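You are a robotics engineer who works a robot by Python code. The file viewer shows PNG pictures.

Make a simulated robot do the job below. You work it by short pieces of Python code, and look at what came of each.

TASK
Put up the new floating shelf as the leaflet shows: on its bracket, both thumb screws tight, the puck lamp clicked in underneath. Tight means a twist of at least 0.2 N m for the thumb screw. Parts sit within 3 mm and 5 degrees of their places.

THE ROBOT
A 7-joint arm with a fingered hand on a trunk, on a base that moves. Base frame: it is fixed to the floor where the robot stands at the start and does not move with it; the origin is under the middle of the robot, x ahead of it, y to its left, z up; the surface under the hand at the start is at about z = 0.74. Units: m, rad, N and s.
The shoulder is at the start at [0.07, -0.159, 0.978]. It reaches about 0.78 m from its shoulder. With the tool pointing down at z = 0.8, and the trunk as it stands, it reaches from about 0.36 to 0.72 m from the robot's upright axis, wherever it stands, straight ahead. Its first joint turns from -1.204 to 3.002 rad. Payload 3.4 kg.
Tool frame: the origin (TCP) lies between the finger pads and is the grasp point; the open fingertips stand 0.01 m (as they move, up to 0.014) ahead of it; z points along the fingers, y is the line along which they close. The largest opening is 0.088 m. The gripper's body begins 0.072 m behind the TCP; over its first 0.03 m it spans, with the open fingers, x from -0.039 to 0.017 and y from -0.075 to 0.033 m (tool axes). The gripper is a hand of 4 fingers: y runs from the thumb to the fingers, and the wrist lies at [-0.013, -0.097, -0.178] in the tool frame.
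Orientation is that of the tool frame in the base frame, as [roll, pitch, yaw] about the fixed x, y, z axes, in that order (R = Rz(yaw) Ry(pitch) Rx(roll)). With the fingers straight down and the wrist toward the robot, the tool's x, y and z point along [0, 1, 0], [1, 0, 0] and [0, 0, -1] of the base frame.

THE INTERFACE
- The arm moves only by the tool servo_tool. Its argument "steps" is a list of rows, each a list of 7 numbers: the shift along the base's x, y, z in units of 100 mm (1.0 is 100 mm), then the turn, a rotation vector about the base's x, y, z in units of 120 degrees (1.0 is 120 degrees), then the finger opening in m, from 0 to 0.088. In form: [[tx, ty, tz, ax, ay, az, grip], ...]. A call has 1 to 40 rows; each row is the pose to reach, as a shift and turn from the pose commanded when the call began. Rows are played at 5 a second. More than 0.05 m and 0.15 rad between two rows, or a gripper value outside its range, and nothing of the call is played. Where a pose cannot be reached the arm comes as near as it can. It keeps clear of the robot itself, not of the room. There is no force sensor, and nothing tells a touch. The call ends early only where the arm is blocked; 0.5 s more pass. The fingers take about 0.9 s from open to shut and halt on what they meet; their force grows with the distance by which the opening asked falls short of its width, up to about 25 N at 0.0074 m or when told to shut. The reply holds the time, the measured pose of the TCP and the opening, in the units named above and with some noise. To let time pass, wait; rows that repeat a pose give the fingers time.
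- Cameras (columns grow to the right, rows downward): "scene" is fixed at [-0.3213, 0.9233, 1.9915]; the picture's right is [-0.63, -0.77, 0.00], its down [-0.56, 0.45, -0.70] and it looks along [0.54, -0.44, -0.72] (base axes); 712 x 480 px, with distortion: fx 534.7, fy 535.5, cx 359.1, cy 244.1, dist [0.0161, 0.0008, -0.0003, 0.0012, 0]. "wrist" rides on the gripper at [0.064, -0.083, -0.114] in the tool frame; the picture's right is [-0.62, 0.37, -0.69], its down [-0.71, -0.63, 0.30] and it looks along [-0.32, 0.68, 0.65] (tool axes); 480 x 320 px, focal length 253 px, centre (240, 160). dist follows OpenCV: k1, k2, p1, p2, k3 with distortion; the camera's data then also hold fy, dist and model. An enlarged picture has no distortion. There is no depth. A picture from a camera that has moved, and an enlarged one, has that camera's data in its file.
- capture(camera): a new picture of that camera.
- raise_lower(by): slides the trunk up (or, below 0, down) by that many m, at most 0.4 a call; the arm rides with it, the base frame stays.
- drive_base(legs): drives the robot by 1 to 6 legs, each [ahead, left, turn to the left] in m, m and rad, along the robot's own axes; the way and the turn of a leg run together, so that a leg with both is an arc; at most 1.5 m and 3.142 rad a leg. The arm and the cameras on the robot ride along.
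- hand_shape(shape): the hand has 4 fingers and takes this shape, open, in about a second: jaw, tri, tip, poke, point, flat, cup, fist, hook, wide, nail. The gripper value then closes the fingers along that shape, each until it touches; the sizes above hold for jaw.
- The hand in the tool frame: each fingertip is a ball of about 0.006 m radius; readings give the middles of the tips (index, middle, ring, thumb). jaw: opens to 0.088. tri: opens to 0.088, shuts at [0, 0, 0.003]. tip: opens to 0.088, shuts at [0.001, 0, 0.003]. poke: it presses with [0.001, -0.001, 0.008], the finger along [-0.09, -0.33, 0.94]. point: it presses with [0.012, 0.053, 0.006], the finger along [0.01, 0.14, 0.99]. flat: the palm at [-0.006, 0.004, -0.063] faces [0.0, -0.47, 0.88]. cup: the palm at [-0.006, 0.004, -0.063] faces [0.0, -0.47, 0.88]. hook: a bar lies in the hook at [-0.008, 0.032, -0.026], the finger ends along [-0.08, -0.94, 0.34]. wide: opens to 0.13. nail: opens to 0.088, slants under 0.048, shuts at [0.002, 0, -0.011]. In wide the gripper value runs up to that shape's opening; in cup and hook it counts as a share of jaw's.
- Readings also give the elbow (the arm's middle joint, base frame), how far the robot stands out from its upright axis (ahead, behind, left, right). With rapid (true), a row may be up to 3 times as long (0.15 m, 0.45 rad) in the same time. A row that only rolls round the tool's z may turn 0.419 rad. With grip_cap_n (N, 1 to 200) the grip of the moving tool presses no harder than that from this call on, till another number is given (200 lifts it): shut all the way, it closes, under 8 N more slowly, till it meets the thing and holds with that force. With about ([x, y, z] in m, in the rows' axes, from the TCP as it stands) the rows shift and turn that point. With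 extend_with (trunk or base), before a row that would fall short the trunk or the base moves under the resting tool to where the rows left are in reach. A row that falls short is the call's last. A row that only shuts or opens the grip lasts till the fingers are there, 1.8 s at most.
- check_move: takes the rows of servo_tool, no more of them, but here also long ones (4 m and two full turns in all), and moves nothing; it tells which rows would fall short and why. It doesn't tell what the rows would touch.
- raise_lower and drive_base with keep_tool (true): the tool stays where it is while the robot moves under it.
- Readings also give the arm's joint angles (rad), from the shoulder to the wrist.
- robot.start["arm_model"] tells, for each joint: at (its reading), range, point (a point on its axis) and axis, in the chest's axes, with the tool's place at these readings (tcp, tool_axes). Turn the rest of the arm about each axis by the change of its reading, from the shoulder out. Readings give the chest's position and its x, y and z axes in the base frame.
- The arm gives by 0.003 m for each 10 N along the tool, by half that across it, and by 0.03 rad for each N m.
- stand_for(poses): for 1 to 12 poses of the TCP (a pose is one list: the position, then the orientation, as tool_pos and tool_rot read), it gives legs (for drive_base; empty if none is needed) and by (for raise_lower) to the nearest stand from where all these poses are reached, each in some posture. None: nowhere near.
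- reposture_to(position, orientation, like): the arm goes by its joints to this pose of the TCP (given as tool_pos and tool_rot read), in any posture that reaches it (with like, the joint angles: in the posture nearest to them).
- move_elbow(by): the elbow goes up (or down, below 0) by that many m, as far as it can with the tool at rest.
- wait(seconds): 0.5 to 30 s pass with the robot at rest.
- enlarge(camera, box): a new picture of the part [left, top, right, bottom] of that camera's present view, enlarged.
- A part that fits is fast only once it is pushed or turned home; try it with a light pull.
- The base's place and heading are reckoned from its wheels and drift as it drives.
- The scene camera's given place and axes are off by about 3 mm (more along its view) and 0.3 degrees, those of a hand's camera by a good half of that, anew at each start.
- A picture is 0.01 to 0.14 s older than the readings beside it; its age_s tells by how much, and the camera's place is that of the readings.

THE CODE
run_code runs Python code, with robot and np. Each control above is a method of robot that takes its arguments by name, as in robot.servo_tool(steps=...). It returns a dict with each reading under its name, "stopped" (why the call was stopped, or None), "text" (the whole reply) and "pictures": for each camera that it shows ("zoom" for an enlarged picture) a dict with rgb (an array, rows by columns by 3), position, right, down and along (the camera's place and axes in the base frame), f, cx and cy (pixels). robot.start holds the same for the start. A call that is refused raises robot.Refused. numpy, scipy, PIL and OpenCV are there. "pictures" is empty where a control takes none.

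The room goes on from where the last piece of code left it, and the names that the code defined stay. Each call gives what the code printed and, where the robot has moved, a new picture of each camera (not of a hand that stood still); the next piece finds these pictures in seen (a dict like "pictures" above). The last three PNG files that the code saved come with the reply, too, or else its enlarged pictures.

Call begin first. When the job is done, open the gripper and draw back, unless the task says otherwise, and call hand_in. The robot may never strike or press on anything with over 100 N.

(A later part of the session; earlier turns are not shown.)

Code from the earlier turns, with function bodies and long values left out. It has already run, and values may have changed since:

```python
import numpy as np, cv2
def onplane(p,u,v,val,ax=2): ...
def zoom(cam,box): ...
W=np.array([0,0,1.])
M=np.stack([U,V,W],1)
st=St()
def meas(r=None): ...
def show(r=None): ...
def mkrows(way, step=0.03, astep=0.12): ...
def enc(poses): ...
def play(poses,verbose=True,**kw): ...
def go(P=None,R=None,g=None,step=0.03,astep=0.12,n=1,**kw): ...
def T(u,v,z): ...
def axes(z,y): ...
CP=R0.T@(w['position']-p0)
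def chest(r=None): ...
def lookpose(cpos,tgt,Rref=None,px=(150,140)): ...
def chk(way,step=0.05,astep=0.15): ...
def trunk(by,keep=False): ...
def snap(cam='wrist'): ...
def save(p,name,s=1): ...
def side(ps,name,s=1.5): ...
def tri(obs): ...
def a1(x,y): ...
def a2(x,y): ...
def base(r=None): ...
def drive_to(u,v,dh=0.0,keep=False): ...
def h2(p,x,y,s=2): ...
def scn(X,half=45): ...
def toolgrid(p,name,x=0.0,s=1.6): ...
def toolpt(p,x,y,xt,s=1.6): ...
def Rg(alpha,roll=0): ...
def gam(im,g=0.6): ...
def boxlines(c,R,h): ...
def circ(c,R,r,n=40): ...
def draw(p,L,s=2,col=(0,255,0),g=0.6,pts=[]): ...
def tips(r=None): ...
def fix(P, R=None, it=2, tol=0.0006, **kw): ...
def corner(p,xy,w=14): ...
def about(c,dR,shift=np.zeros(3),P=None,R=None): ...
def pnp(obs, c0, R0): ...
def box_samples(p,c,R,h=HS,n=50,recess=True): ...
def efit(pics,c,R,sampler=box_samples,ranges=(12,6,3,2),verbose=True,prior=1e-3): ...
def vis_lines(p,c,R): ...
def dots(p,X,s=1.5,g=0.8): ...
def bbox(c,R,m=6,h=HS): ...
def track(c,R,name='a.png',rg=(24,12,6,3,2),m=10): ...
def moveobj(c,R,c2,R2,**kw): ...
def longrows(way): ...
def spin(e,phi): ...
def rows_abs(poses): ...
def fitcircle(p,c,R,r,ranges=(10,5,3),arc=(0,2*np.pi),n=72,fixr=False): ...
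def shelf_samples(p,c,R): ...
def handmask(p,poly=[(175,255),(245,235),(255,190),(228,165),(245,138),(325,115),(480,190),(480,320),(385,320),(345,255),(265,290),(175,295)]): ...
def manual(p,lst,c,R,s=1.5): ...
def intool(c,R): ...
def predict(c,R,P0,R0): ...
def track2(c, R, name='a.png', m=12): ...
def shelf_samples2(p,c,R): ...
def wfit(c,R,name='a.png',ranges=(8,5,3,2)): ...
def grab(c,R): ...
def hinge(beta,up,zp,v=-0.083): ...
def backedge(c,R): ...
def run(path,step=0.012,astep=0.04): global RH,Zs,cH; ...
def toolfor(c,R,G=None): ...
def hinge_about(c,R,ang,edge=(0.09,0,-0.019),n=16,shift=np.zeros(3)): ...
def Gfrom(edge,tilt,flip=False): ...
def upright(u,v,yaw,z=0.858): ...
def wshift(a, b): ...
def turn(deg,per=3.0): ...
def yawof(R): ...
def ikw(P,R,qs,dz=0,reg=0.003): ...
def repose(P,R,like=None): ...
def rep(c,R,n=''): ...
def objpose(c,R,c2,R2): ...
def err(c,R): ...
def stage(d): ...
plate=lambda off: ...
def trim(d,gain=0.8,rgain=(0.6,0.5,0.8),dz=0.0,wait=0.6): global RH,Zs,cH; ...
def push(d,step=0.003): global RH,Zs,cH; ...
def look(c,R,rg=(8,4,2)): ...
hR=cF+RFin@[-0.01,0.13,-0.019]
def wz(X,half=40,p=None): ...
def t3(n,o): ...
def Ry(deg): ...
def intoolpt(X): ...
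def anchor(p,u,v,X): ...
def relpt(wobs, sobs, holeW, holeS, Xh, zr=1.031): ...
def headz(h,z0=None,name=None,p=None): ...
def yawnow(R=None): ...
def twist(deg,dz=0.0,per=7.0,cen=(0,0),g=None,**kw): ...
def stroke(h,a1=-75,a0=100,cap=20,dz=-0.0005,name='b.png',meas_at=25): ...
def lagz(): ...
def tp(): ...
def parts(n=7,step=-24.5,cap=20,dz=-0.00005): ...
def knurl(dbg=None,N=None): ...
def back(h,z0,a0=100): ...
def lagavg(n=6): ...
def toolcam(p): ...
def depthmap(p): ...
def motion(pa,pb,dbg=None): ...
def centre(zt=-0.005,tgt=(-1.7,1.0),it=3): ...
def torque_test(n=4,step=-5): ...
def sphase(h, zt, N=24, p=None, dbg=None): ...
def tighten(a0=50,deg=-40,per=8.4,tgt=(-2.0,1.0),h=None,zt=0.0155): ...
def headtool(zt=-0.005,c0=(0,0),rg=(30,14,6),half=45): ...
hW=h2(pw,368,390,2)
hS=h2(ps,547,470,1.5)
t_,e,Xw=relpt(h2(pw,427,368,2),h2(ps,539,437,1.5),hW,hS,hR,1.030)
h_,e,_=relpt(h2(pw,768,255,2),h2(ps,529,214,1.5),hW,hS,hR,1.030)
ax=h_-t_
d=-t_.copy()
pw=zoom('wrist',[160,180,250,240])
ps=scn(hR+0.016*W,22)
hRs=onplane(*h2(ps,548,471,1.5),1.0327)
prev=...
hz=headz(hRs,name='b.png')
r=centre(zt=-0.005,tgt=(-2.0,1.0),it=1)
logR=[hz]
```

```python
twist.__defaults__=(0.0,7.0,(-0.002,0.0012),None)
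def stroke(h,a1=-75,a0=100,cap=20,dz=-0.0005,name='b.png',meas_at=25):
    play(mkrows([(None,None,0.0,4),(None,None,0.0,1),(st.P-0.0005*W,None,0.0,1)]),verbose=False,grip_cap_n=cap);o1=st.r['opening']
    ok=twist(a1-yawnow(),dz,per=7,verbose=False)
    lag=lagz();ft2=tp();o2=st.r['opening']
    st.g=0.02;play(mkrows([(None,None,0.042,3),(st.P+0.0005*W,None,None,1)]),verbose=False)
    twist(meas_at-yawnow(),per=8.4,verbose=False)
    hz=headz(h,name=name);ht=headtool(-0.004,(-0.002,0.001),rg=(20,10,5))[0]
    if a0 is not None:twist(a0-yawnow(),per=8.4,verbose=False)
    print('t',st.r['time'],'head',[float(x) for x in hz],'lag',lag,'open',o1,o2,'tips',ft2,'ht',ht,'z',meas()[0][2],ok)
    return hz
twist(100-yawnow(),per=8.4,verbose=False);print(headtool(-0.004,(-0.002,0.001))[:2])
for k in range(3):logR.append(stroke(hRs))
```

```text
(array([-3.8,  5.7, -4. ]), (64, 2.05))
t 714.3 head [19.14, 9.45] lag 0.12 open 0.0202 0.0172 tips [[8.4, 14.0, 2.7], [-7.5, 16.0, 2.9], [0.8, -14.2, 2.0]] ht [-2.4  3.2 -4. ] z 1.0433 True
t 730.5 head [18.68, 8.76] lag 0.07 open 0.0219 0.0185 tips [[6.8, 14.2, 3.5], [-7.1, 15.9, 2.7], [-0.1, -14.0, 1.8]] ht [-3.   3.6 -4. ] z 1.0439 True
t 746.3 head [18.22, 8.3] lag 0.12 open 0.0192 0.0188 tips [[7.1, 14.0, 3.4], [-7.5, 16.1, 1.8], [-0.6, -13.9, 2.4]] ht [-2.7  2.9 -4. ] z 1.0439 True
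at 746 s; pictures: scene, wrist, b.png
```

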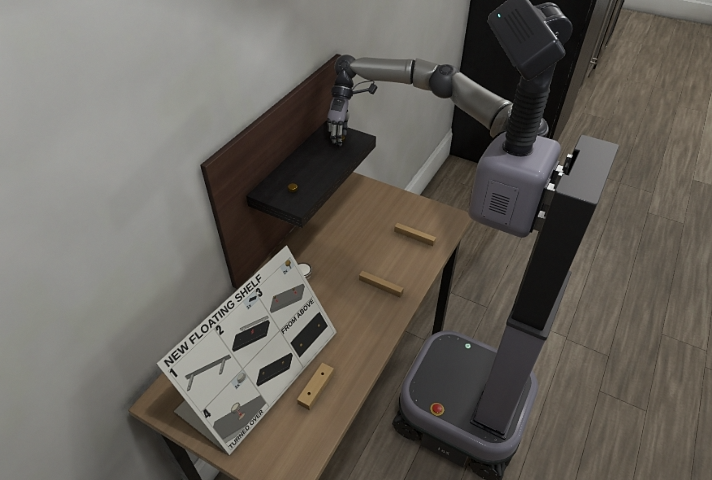

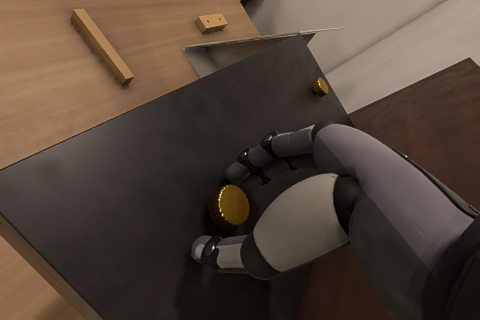

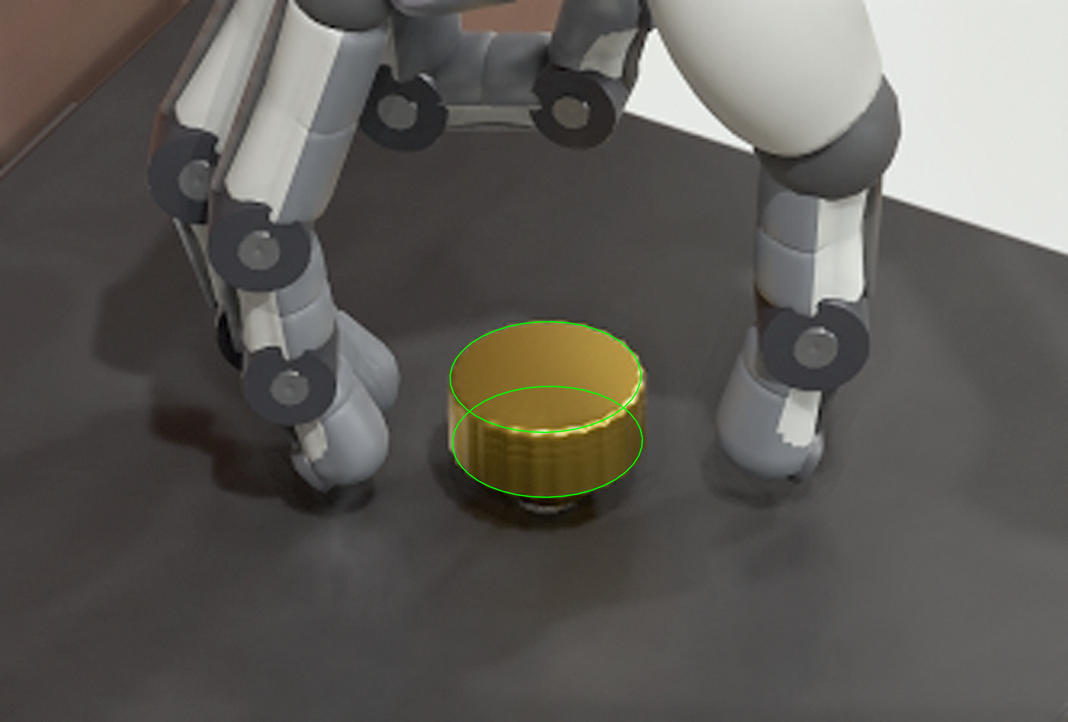

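```python
go(st.P+st.R@[0,0.0015,0],n=2,verbose=False)
for k in range(4):logR.append(stroke(hRs))
```

```text
t 763.1 head [17.76, 8.07] lag -0.05 open 0.0185 0.0169 tips [[7.6, 13.0, 2.8], [-7.3, 13.7, 2.5], [0.9, -16.2, 2.4]] ht [-4.7  2.5 -4. ] z 1.0416 True
t 778.8 head [17.31, 7.38] lag -0.17 open 0.0203 0.0197 tips [[6.3, 15.1, 2.9], [-7.9, 16.5, 2.7], [-0.5, -14.4, 2.1]] ht [-4.7  3.9 -4. ] z 1.0425 True
t 794.9 head [16.62, 7.15] lag -0.05 open 0.021 0.0196 tips [[7.1, 13.0, 3.2], [-7.2, 17.7, 1.9], [-1.0, -13.8, 0.8]] ht [-2.   3.7 -4. ] z 1.0401 True
t 811.4 head [16.16, 6.46] lag 0.11 open 0.0212 0.0191 tips [[6.9, 13.3, 3.0], [-6.8, 15.5, 2.2], [1.1, -13.5, 1.6]] ht [-2.6  3.4 -4. ] z 1.041 True
at 811 s; pictures: scene, wrist, b.png
```

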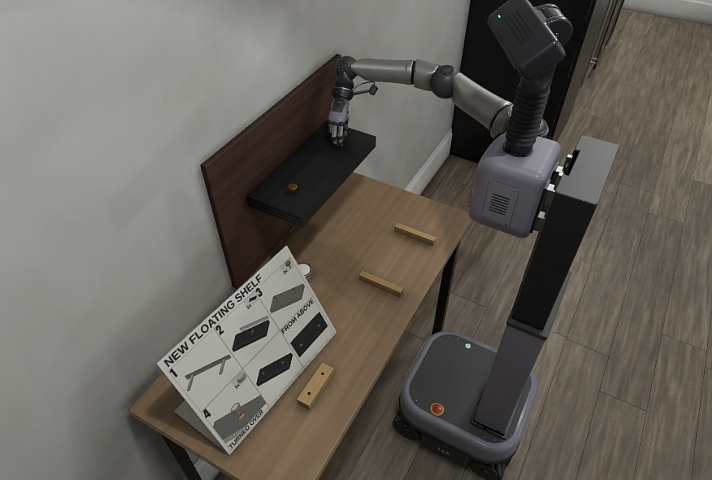

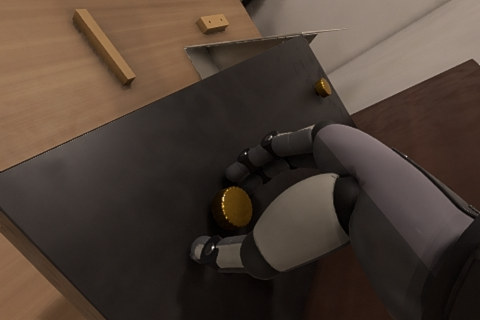

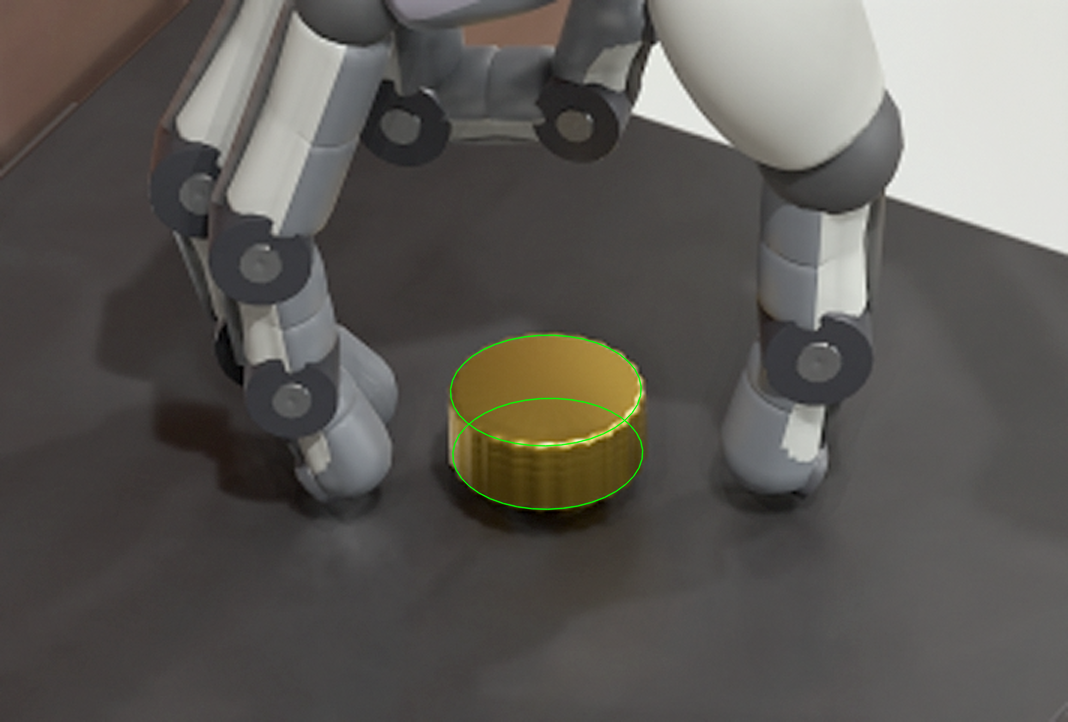

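```python
twist(73-yawnow(),per=8.4,verbose=False);twist(-3,per=3,verbose=False)
def centre(zt=-0.005,tgt=(-2.4,1.0),it=3):
    for i in range(it):
        r=headtool(zt,(-0.002,0.002),rg=(24,12,6));d=(r[0][:2]-np.array(tgt))/1000;print('head in tool',r[0],r[1])
        if np.linalg.norm(d)<0.0008:return r
        go(st.P+0.7*st.R@[d[0],d[1],0],n=3,verbose=False)
    r=headtool(zt,(-0.002,0.002),rg=(24,12,6));print('head in tool',r[0],r[1]);return r
r=centre();save(r[2],'a.png');l0=lagz()
play(mkrows([(None,None,0.0,4),(None,None,0.0,1)]),verbose=False,grip_cap_n=200);print('closed',l0,lagz(),tp(),st.r['opening'])
for k in range(7):
    twist(-20,-0.00005,per=7,verbose=False);f=tp();print(round(yawnow()),lagz(),f,st.r['opening'])
    if st.r['opening']<0.0158 or abs(f[2][0])>5.5:break
st.g=0.02;play(mkrows([(None,None,0.044,3)]),verbose=False);print('released',lagz())
twist(20-yawnow(),per=8.4,verbose=False);print(headz(hRs,name='b.png'),sphase(hRs,0.0158))
```

```text
head in tool [-4.9  3.2 -5. ] (64, 1.23)
head in tool [-3.1  2.6 -5. ] (64, 1.05)
head in tool [-2.4  1.2 -5. ] (64, 1.06)
closed 0.09 -0.03 [[6.5, 15.2, 2.9], [-7.6, 12.9, 2.2], [-0.6, -14.7, 1.0]] 0.0194
50 -0.03 [[7.3, 15.0, 1.6], [-7.6, 12.9, 2.2], [-1.3, -15.0, 0.9]] 0.019
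30 -0.03 [[7.3, 15.0, 1.6], [-7.6, 12.9, 2.2], [-0.9, -14.5, 1.7]] 0.0188
10 -0.02 [[6.4, 13.8, 2.3], [-7.6, 12.9, 2.2], [0.4, -14.9, 0.6]] 0.0188
-10 0.15 [[6.4, 13.8, 2.3], [-7.6, 12.9, 2.2], [0.2, -14.6, 2.2]] 0.0187
-30 -0.25 [[7.2, 14.9, 2.2], [-7.6, 12.9, 2.2], [0.2, -14.6, 2.2]] 0.0184
-50 -0.18 [[5.2, 14.9, 2.3], [-8.0, 12.3, 1.3], [1.2, -15.0, 1.7]] 0.0195
-70 -0.0 [[4.8, 16.4, 3.5], [-7.8, 14.2, 2.1], [-0.1, -14.3, 2.9]] 0.0195
released -0.06
(np.float64(15.93), np.float64(6.23)) (6.32, 0.11)
at 831 s; pictures: scene, wrist, a.png, b.png
```

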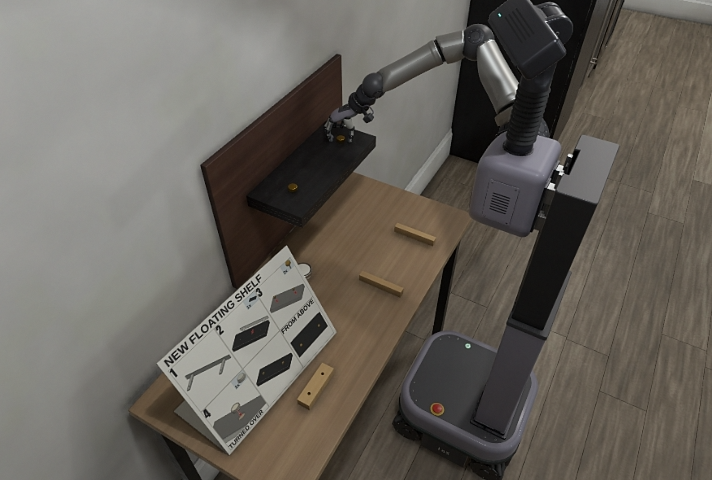

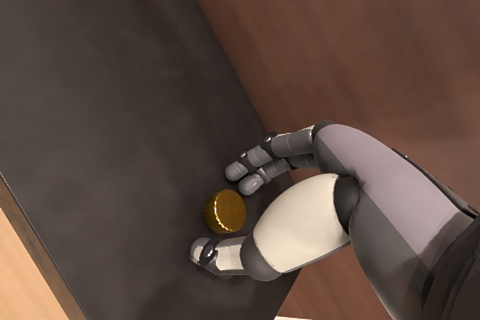

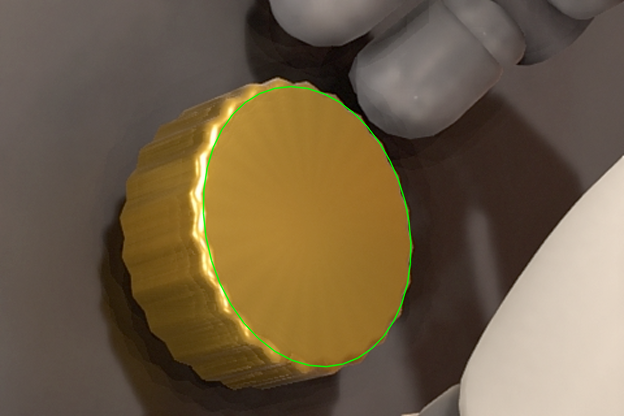

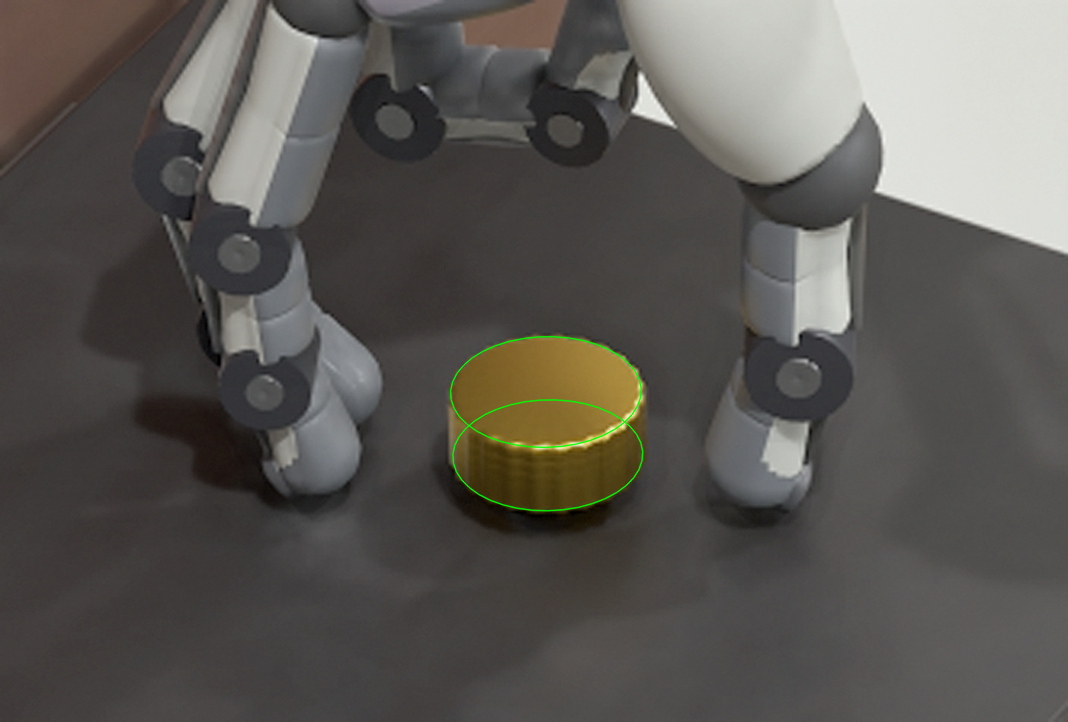

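```python
def final(n=7,step=-20,a0=70,tgt=(-2.4,1.0)):
    twist(a0+3-yawnow(),per=8.4,verbose=False);twist(-3,per=3,verbose=False)
    r=centre(tgt=tgt);l0=lagz()
    play(mkrows([(None,None,0.0,4),(None,None,0.0,1)]),verbose=False,grip_cap_n=200);print('closed',l0,lagz(),tp(),st.r['opening'])
    for k in range(n):
        twist(step,0,per=7,verbose=False);f=tp();print(round(yawnow()),lagz(),f,st.r['opening'])
        if st.r['opening']<0.0158 or abs(f[2][0])>5.5:break
    st.g=0.02;play(mkrows([(None,None,0.044,3)]),verbose=False);print('released',lagz())
    twist(20-yawnow(),per=8.4,verbose=False);print(headz(hRs,name='b.png'),sphase(hRs,0.0158))
final(9,-14)
```

```text
head in tool [-1.4  1.9 -5. ] (58, 1.59)
head in tool [-2.2  2.1 -5. ] (61, 1.83)
head in tool [-2.7  0.7 -5. ] (61, 1.99)
closed 0.15 0.15 [[6.3, 14.0, 3.0], [-9.1, 12.1, 1.8], [0.9, -16.4, 2.4]] 0.0168
56 0.1 [[7.0, 12.1, 3.5], [-6.5, 13.3, 1.9], [-2.1, -15.9, 2.4]] 0.0153
released 0.04
(np.float64(15.93), np.float64(6.46)) (-1.49, 0.12)
at 842 s; pictures: scene, wrist, b.png
```

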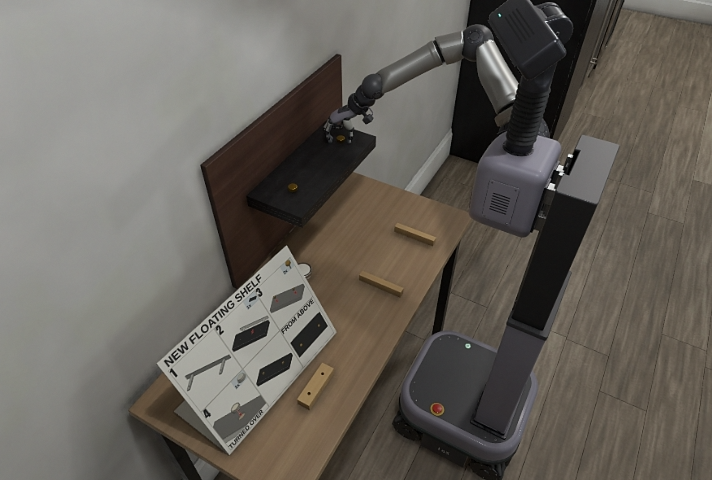

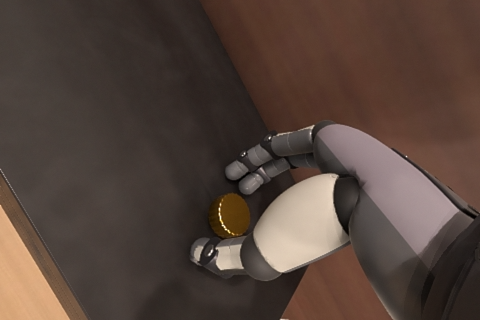

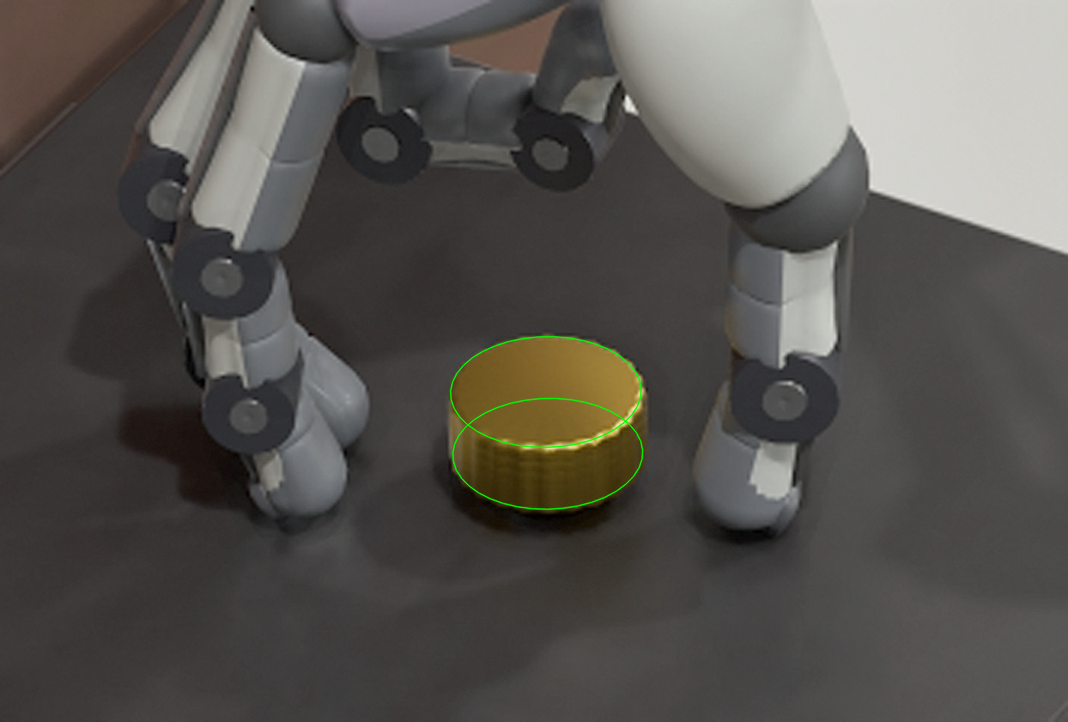

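```python
show();print(st.P@M)
def head3(c0=(-0.002,0.002,-0.005),r0=0.0121):
    c0=np.array(c0);p=toolcam(zoom('wrist',[182,178,272,238]))
    c,r,e=fitcircle(p,c0,np.eye(3),r0,ranges=(24,12),fixr=True);c,r,e=fitcircle(p,c,np.eye(3),r0,ranges=(10,6,5),fixr=False)
    c2=CP+(c-CP)*r0/r;return (c*1000).round(1),round(r*1000,2),(c2*1000).round(1),e,draw(p,[circ(c,np.eye(3),r)],1.3,g=0.7)
r=head3();print(r[:4]);save(r[4],'a.png')
ps=scn(hRs+0.02*W,24);Pm,Rm_=meas()
for off in [T(-0.003,0.013,-0.003)]:
    f=(np.array(st.r['fingertips'])@Rm_.T+Pm-off)
    save(draw(ps,[circ(hRs+0.0159*W,M,0.0122)]+[circ(x,np.stack([ps['right'],ps['down'],ps['along']],1),0.006) for x in f[[0,1,3]]],1.5,g=0.7),'b.png')
```

```text
t 842.3 uvz [ 0.7504 -0.1715  1.0385] cmd-err mm [-0.7 -1.9 -2.1] deg [ 0.02  0.07 -0.11] open 0.0422 q [ 2.27  0.56  0.61  1.64 -1.3  -0.47  0.56] stop None
[ 0.7511 -0.1696  1.0406]
(array([-6.7,  0. , -5. ]), np.float64(12.23), array([-5.9, -0.9, -6.2]), (64, 0.99))
at 842 s; pictures: a.png, b.png
```

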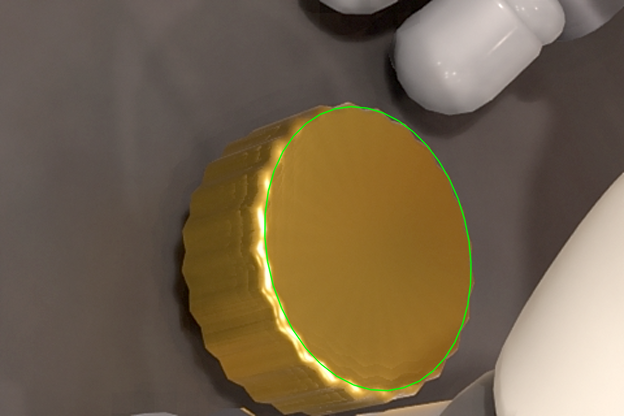

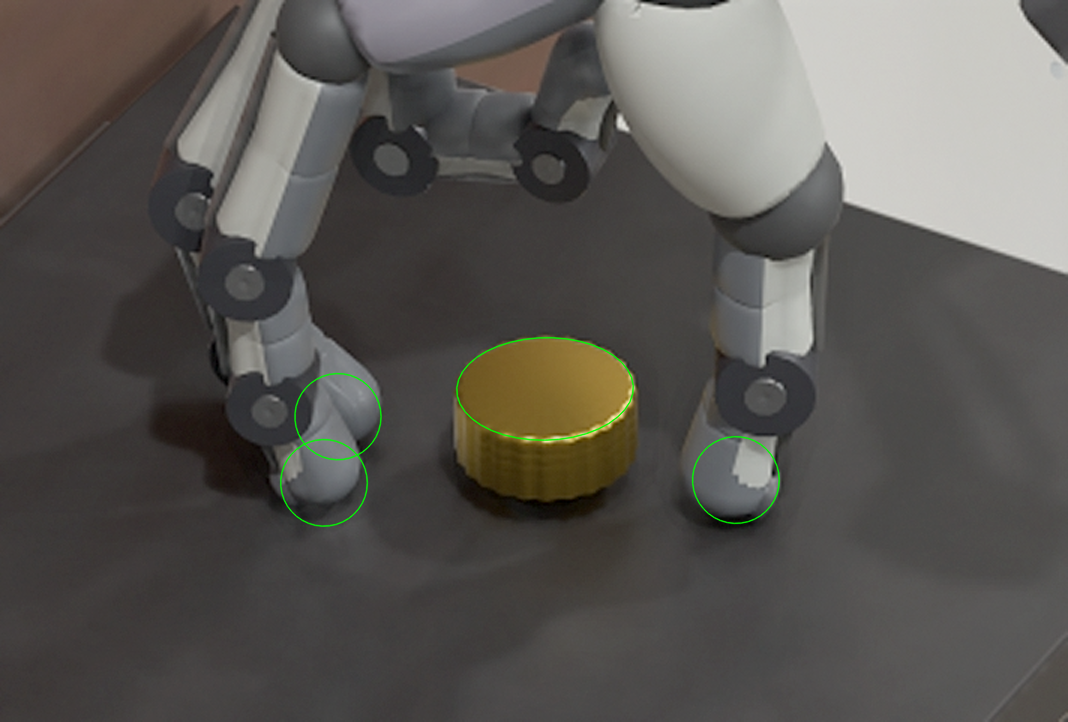

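```python
go(st.P+0.0025*W+st.R@[-0.002,-0.001,0],n=2)
def centre3(tgt=(-2.2,0.8),it=3):
    for i in range(it+1):
        r=head3();zt=np.clip(r[2][2],-7,-3);c=CP*1000+(r[0]-CP*1000)*(zt-CP[2]*1000)/(r[0][2]-CP[2]*1000);d=(c[:2]-np.array(tgt))/1000;print('head in tool',c.round(1),r[1],r[3],meas()[0][2])
        if np.linalg.norm(d)<0.0008 or i==it:return r
        go(st.P+0.7*st.R@[d[0],d[1],0],n=3,verbose=False)
def final(n=7,step=-20,a0=45,tgt=(-2.2,0.8),per=7,omin=0.015):
    twist(a0+3-yawnow(),per=8.4,verbose=False);twist(-3,per=3,verbose=False)
    r=centre3(tgt=tgt);l0=lagz()
    play(mkrows([(None,None,0.0,4),(None,None,0.0,1)]),verbose=False,grip_cap_n=200);print('closed',l0,lagz(),tp(),st.r['opening'])
    for k in range(n):
        twist(step,0,per=per,verbose=False);f=tp();print(round(yawnow()),lagz(),f,st.r['opening'])
        if st.r['opening']<omin or abs(f[2][0])>5.5:break
    st.g=0.02;play(mkrows([(None,None,0.044,3)]),verbose=False);print('released',lagz())
    twist(20-yawnow(),per=8.4,verbose=False);print(headz(hRs,name='b.png'),sphase(hRs,0.0158))
final(8,-14)
```

```text
t 843.2 uvz [ 0.7493 -0.1747  1.0429] cmd-err mm [-1.5 -2.9 -0.2] deg [-0.14  0.02  0.  ] open 0.0422 q [ 2.28  0.57  0.61  1.65 -1.29 -0.48  0.54] stop None
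head in tool [-1.6 -0.2 -4.8] 12.08 (64, 1.07) 1.0422
head in tool [-2.7  0.8 -4.1] 12.01 (64, 1.14) 1.0421
closed 0.21 0.21 [[7.9, 14.7, 3.6], [-7.7, 14.1, 1.6], [0.7, -13.9, 1.9]] 0.018
31 0.06 [[7.5, 14.1, 3.5], [-6.4, 14.2, 2.0], [-0.7, -15.2, 2.0]] 0.0173
17 -0.03 [[7.0, 14.0, 2.7], [-6.4, 14.2, 2.0], [-0.7, -15.2, 2.0]] 0.0173
3 0.16 [[7.0, 14.0, 2.7], [-6.4, 14.2, 2.0], [0.1, -14.8, 2.0]] 0.0173
-11 0.01 [[7.0, 14.0, 2.7], [-6.4, 14.2, 2.0], [-0.6, -15.5, 1.8]] 0.0171
-25 0.2 [[7.0, 14.0, 2.7], [-6.4, 14.2, 2.0], [-0.6, -15.5, 1.8]] 0.0169
-39 0.45 [[7.0, 14.0, 2.1], [-6.8, 15.2, 2.3], [1.7, -14.9, 1.7]] 0.0169
-53 0.64 [[6.8, 13.1, 1.9], [-7.3, 15.0, 3.3], [0.1, -13.1, 2.1]] 0.0171
-67 0.15 [[5.6, 8.8, 0.4], [-8.8, 10.0, 0.1], [10.1, 3.8, -5.0]] 0.0143
released 0.09
(np.float64(15.7), np.float64(6.23)) (-0.26, 0.13)
at 861 s; pictures: scene, wrist, b.png
```

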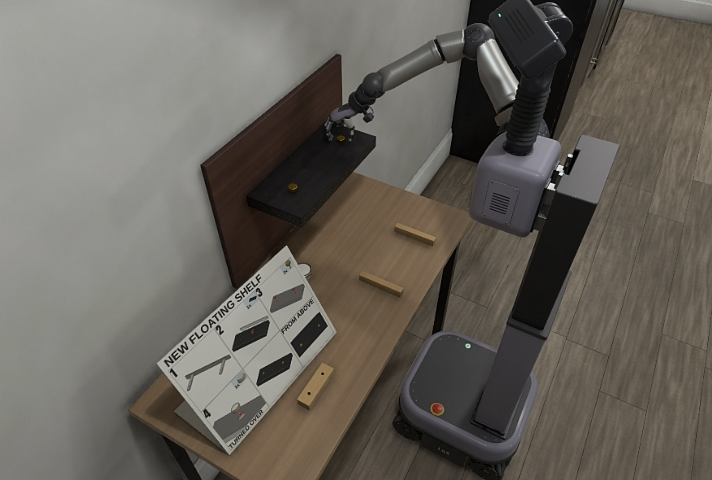

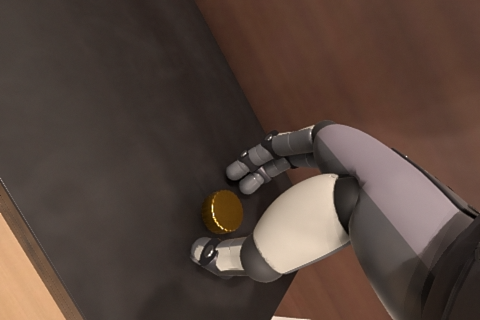

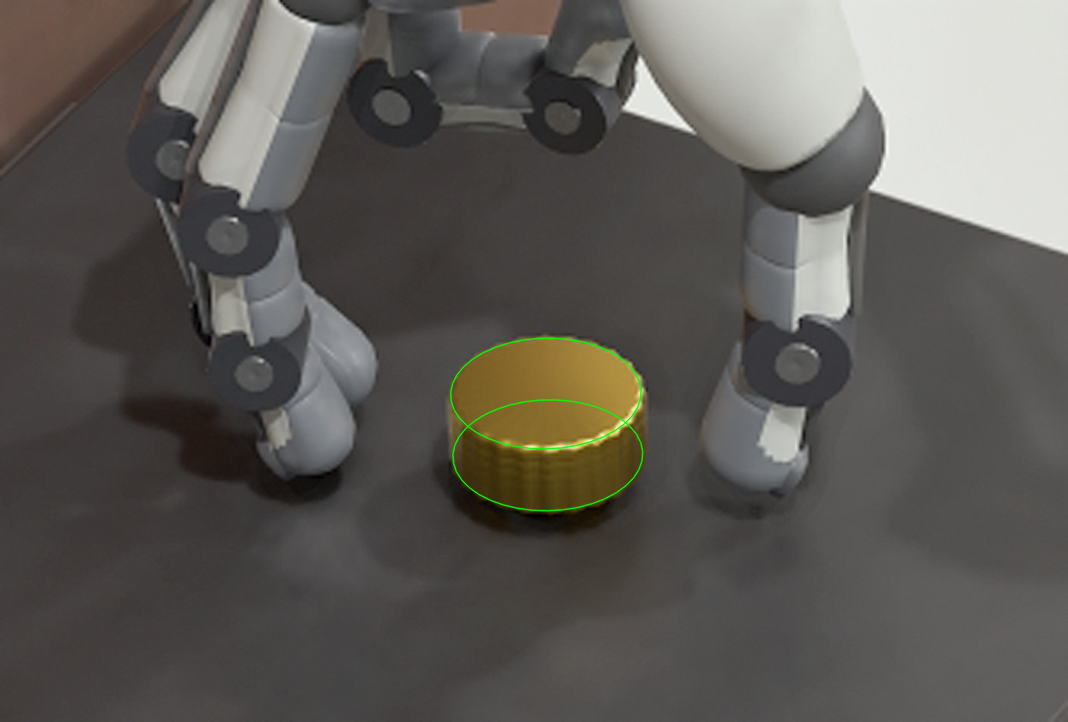

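```python
final(1,-30,a0=48,per=8.4,tgt=(-2.3,0.8))
final(1,-30,a0=48,per=8.4,tgt=(-2.0,0.8))
```

```text
head in tool [ 1.5 -1.9 -6.3] 12.24 (68, 1.06) 1.0429
head in tool [-2.   0.1 -7. ] 12.37 (69, 1.02) 1.0421
closed 0.13 0.13 [[6.6, 14.8, 3.7], [-7.0, 17.0, 2.9], [-0.5, -13.1, 1.1]] 0.0191
18 0.34 [[8.0, 12.0, 1.5], [-7.4, 16.8, 2.3], [-4.5, -12.8, 0.9]] 0.0174
released 0.11
(np.float64(15.7), np.float64(6.0)) (-5.67, 0.13)
head in tool [-4.7  3.3 -4.2] 12.01 (65, 1.02) 1.0423
head in tool [-1.4 -0.6 -7. ] 12.39 (68, 1.05) 1.0418
head in tool [-3.2  2.6 -3.9] 11.99 (64, 1.01) 1.042
head in tool [-0.2 -1.9 -7. ] 12.34 (68, 1.11) 1.0427
closed 0.13 0.3 [[7.5, 14.7, 3.5], [-8.9, 14.4, 1.6], [0.1, -14.0, 1.6]] 0.0191
18 0.17 [[7.3, 13.0, 2.2], [-8.9, 14.4, 1.6], [-7.4, -13.5, 1.9]] 0.0181
released -0.17
(np.float64(15.93), np.float64(6.0)) (-6.17, 0.13)
at 881 s; pictures: scene, wrist, b.png
```

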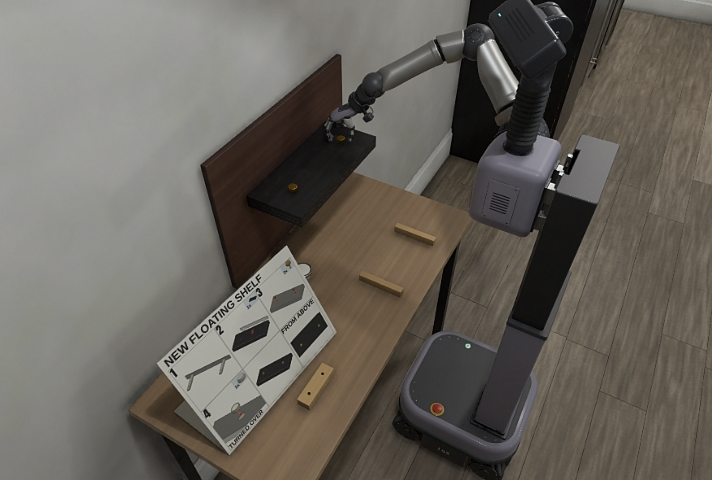

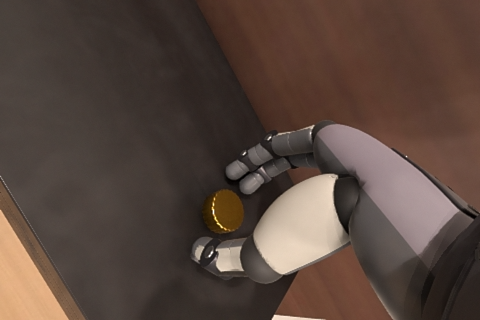

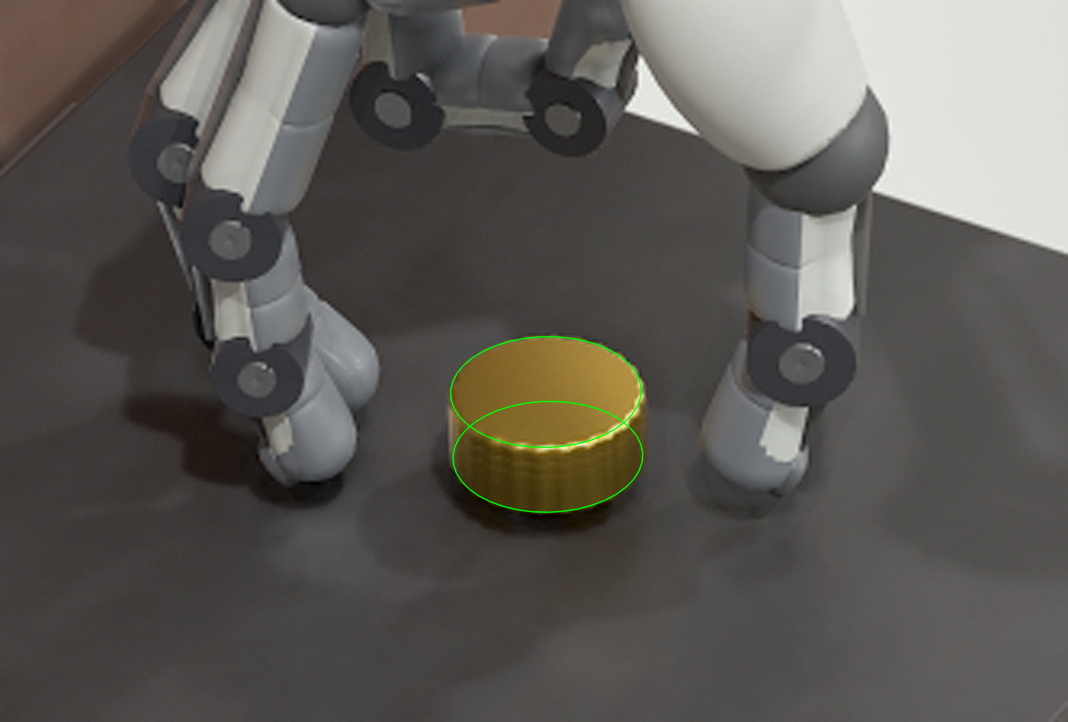

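```python
def windup(h,zt,a0=46,n=6,step=-5,tgt=(-2.0,0.8),cen=True):
    twist(a0+4-yawnow(),per=8.4,verbose=False);twist(-4,per=2,verbose=False)
    if cen:centre(tgt=tgt,it=2)
    A=[];LA=[]
    twist(4,per=4,verbose=False);twist(-4,per=2,verbose=False)
    for k in range(n):
        twist(step,0,per=2.5,verbose=False);A.append(snap('wrist'));LA.append(lagz())
    print('head at end',headtool(-0.005,(-0.002,0.002),rg=(24,12,6))[0])
    twist(4-n*step,per=7,verbose=False);twist(-4,per=2,verbose=False)
    print('head at start',headtool(-0.005,(-0.002,0.002),rg=(24,12,6))[0])
    play(mkrows([(None,None,0.0,4),(None,None,0.0,1)]),verbose=False,grip_cap_n=200);print('closed',tp(),st.r['opening'])
    B=[]
    for k in range(n):
        twist(step,0,per=2.5,verbose=False);B.append((snap('wrist'),lagz(),tp(),st.r['opening'],st.R.copy()));f=tp()
        if st.r['opening']<0.015 or abs(f[2][0])>6:break
    st.g=0.02;play(mkrows([(None,None,0.044,3)]),verbose=False);C=snap('wrist')
    for a,la,b in zip(A,LA,B):
        m=motion(a,b[0]);print('cam yaw',m[0][2],'tilt',m[0][:2],'tool shift',(m[0][3:]@b[4]).round(1),m[2],'| read',round(b[1]-la,2),b[2],b[3])
    m=motion(C,B[-1][0]);print('released->gripped',m[0][2],(m[0][3:]@st.R).round(1),m[2])
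    twist(20-yawnow(),per=8.4,verbose=False);print(headz(h),sphase(h,zt))
windup(hRs,0.0158)
```

```text
head in tool [-2.2 -0.9 -5. ] (66, 1.14)
head in tool [-2.5 -0.5 -5. ] (66, 1.28)
head in tool [-2.2  1.5 -5. ] (65, 1.29)
head at end [-1.3  0.6 -5. ]
head at start [-1.1  1.  -5. ]
closed [[6.4, 14.5, 2.7], [-8.7, 13.9, 3.2], [1.1, -14.3, 2.4]] 0.0166
cam yaw -0.22 tilt [-0.14 -0.16] tool shift [ 0.5  0.9 -0.2] 0.18 | read 0.0 [[8.3, 15.1, 3.4], [-7.3, 13.3, 3.1], [-1.2, -13.9, 1.2]] 0.0159
cam yaw -0.02 tilt [-0.03 -0.04] tool shift [ 0.5  0.4 -0.4] 0.1 | read -0.01 [[7.6, 13.7, 3.1], [-7.7, 15.5, 3.6], [-2.1, -13.4, 1.4]] 0.0151
cam yaw -0.02 tilt [-0.    0.01] tool shift [ 0.1  0.  -0.3] 0.11 | read 0.17 [[6.8, 15.2, 2.9], [-7.7, 15.5, 3.6], [-2.1, -13.4, 1.4]] 0.015
cam yaw 0.39 tilt [-0.2   0.01] tool shift [ 0.5 -0.3 -0.3] 0.14 | read 0.34 [[6.8, 15.2, 2.9], [-7.7, 15.5, 3.6], [-2.1, -13.4, 1.4]] 0.015
cam yaw 0.42 tilt [ 0.09 -0.15] tool shift [ 0.2  0.6 -0.4] 0.13 | read 0.45 [[6.8, 15.2, 2.9], [-8.7, 13.6, 3.1], [-2.1, -13.4, 1.4]] 0.015
cam yaw 0.55 tilt [-0.04  0.04] tool shift [ 0.2 -0.1 -0.7] 0.18 | read 0.62 [[6.8, 15.2, 2.9], [-8.7, 13.6, 3.1], [0.3, -13.8, 1.9]] 0.0151
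released->gripped 0.48 [ 0.7 -0.2 -0.3] 0.15
(np.float64(15.7), np.float64(6.0)) (-7.09, 0.13)
at 905 s; pictures: scene, wrist, 1051_zoom.png, 1068_zoom.png, 1069_zoom.png
```

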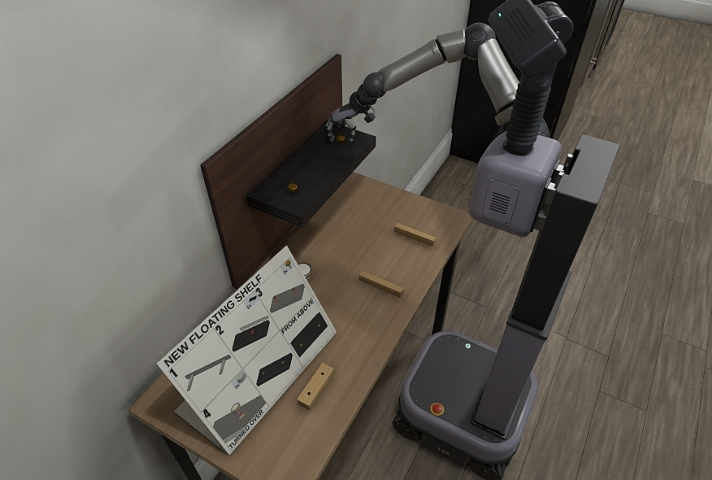

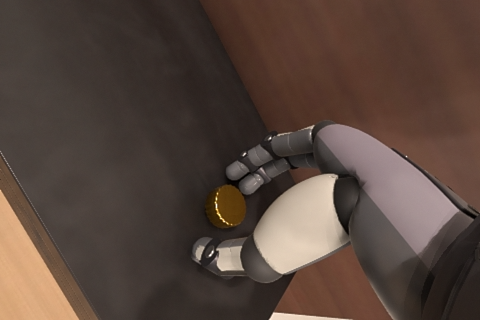

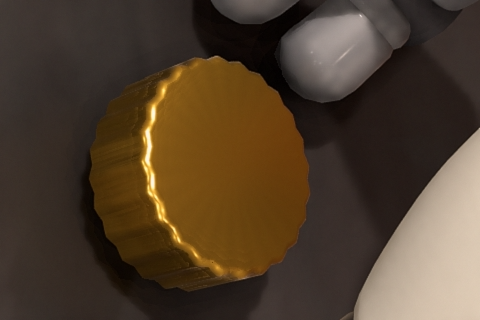

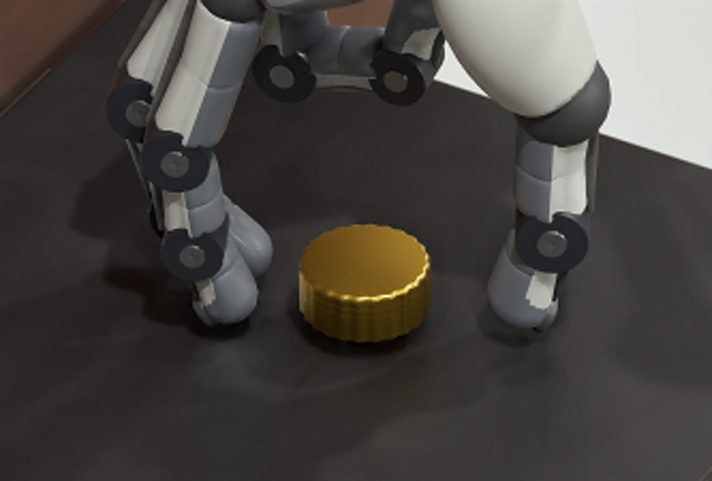

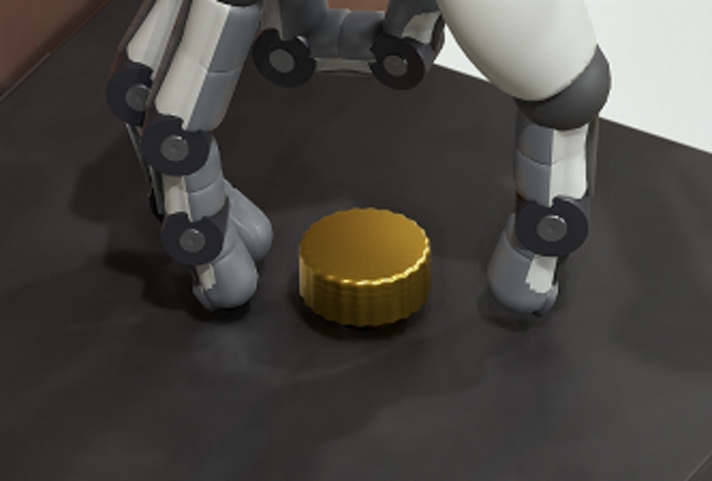

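```python
windup(hRs,0.0158,a0=50,n=8,tgt=(-2.2,0.8))
```

```text
head in tool [-1.8  1.7 -5. ] (70, 1.41)
head in tool [-1.8  1.1 -5. ] (69, 1.14)
head at end [-2.2 -1.3 -5. ]
head at start [-1.4  0.9 -5. ]
closed [[8.0, 14.5, 3.2], [-8.4, 14.1, 2.0], [1.8, -14.0, 2.8]] 0.0179
cam yaw -0.05 tilt [ 0.24 -0.03] tool shift [-0.1  0.9  0.4] 0.23 | read 0.0 [[7.8, 15.4, 3.4], [-7.6, 15.0, 3.0], [0.6, -15.6, 2.0]] 0.0174
cam yaw -0.12 tilt [-0.15 -0.14] tool shift [-0.2 -0.6 -1.2] 0.16 | read -0.06 [[8.3, 14.3, 2.9], [-6.9, 15.2, 2.9], [-0.6, -14.5, 0.9]] 0.0172
cam yaw 0.54 tilt [0.12 0.19] tool shift [ 0.2 -0.9 -1.3] 0.16 | read 0.52 [[8.1, 12.7, 3.1], [-9.1, 13.9, 2.8], [-2.6, -14.1, 2.4]] 0.0172
cam yaw -0.07 tilt [-0.14  0.73] tool shift [ 0.2 -0.3 -1.1] 0.3 | read -0.07 [[5.7, 14.1, 2.7], [-9.1, 13.9, 2.8], [-2.6, -14.1, 2.4]] 0.0165
cam yaw 0.33 tilt [0.27 0.32] tool shift [-0.1 -1.4 -1.7] 0.18 | read 0.33 [[6.8, 13.6, 2.7], [-9.1, 13.9, 2.8], [-2.3, -14.1, 2.3]] 0.0167
cam yaw 0.38 tilt [0.15 0.11] tool shift [-0.9 -1.2 -1.4] 0.18 | read 0.39 [[7.7, 13.7, 3.4], [-9.1, 13.9, 2.8], [-1.2, -14.1, 1.9]] 0.0167
cam yaw 0.45 tilt [0.4  0.34] tool shift [-1.9 -1.1 -0.4] 0.23 | read 0.4 [[6.1, 17.0, 2.5], [-7.1, 13.2, 1.8], [0.1, -14.7, 1.2]] 0.0172
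cam yaw 0.68 tilt [0.39 0.51] tool shift [ 0.5 -1.  -0.4] 0.37 | read 0.45 [[6.1, 17.0, 2.5], [-7.1, 13.2, 1.8], [0.1, -14.7, 1.2]] 0.0163
released->gripped 0.58 [-2.1 -1.5 -1.3] 0.28
(np.float64(15.7), np.float64(6.0)) (-3.91, 0.12)
at 932 s; pictures: scene, wrist, 1097_zoom.png, 1118_zoom.png, 1119_zoom.png
```

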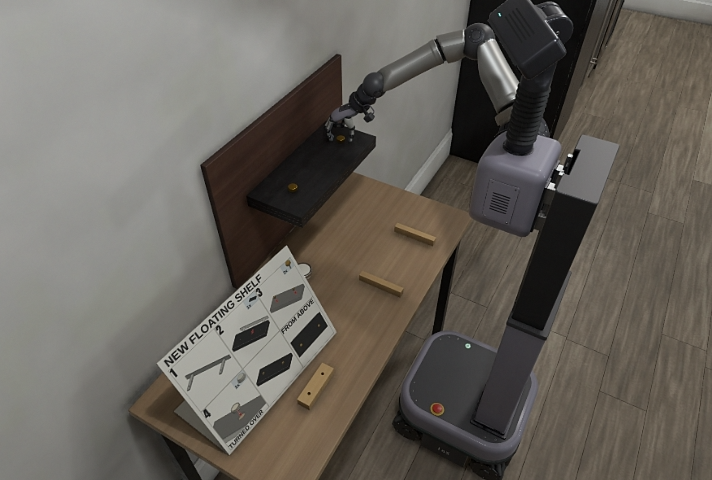

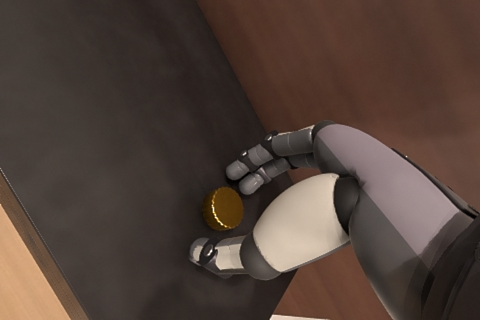

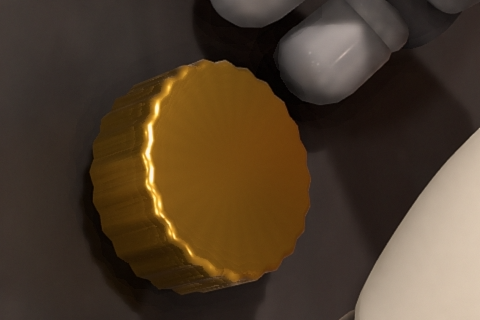

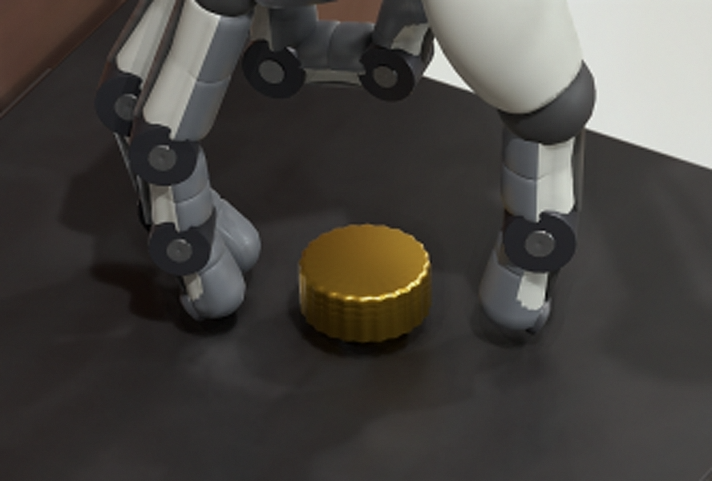

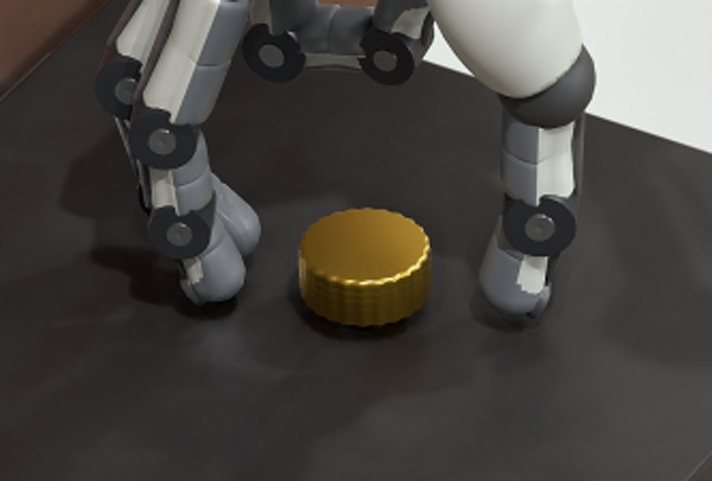

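```python
def slow(h,zt,a0=50,n=8,step=-5,tgt=(-2.2,0.8)):
    twist(a0+4-yawnow(),per=8.4,verbose=False);twist(-4,per=2,verbose=False)
    centre(tgt=tgt,it=2);l0=lagz();print('open',l0,sphase(h,zt))
    play(mkrows([(None,None,0.0,4),(None,None,0.0,1)]),verbose=False,grip_cap_n=200);print('closed',lagz(),tp(),st.r['opening'],sphase(h,zt))
    D=[]
    for k in range(n):
        twist(step,0,per=2.5,verbose=False);f=tp();print(round(yawnow()),'lag',lagz(),f,st.r['opening'],sphase(h,zt,dbg=D))
        if st.r['opening']<0.0142 or abs(f[2][0])>6:break
    Bp=snap('wrist');st.g=0.02;play(mkrows([(None,None,0.044,3)]),verbose=False);C=snap('wrist')
    m=motion(C,Bp);print('released->gripped',m[0][2],(m[0][3:]@st.R).round(1),m[2],'lag',lagz(),sphase(h,zt))
    twist(20-yawnow(),per=8.4,verbose=False);print(headz(h),sphase(h,zt))
    return D
D=slow(hRs,0.0158)
save(np.vstack([np.hstack([d[150:380,250:480] for d in D[:4]]),np.hstack([d[150:380,250:480] for d in D[-4:]])]),'a.png',1.4)
```

```text
head in tool [-0.6  0.9 -5. ] (70, 1.59)
head in tool [-1.9  1.  -5. ] (69, 1.59)
open 0.02 (-4.0, 0.13)
closed 0.02 [[7.9, 14.7, 3.1], [-8.6, 16.1, 2.6], [0.5, -14.4, 1.9]] 0.0159 (-4.01, 0.09)
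45 lag 0.21 [[7.9, 14.7, 3.1], [-8.6, 16.1, 2.6], [-1.0, -14.0, 1.6]] 0.016 (-3.91, 0.09)
40 lag 0.23 [[8.7, 13.6, 2.6], [-4.3, 16.0, 2.3], [-1.7, -13.7, 2.2]] 0.0157 (-3.78, 0.09)
35 lag 0.07 [[9.2, 13.0, 1.6], [-4.3, 16.0, 2.3], [-0.9, -14.7, 2.0]] 0.0154 (-4.18, 0.13)
30 lag 0.14 [[6.3, 8.6, 0.9], [-7.7, 12.2, 2.3], [10.7, 5.0, -4.9]] 0.0152 (-5.43, 0.18)
released->gripped 0.42 [2.9 1.4 0.4] 0.13 lag -0.14 (-3.68, 0.13)
(np.float64(15.7), np.float64(6.0)) (-3.7, 0.13)
at 944 s; pictures: scene, wrist, a.png
```

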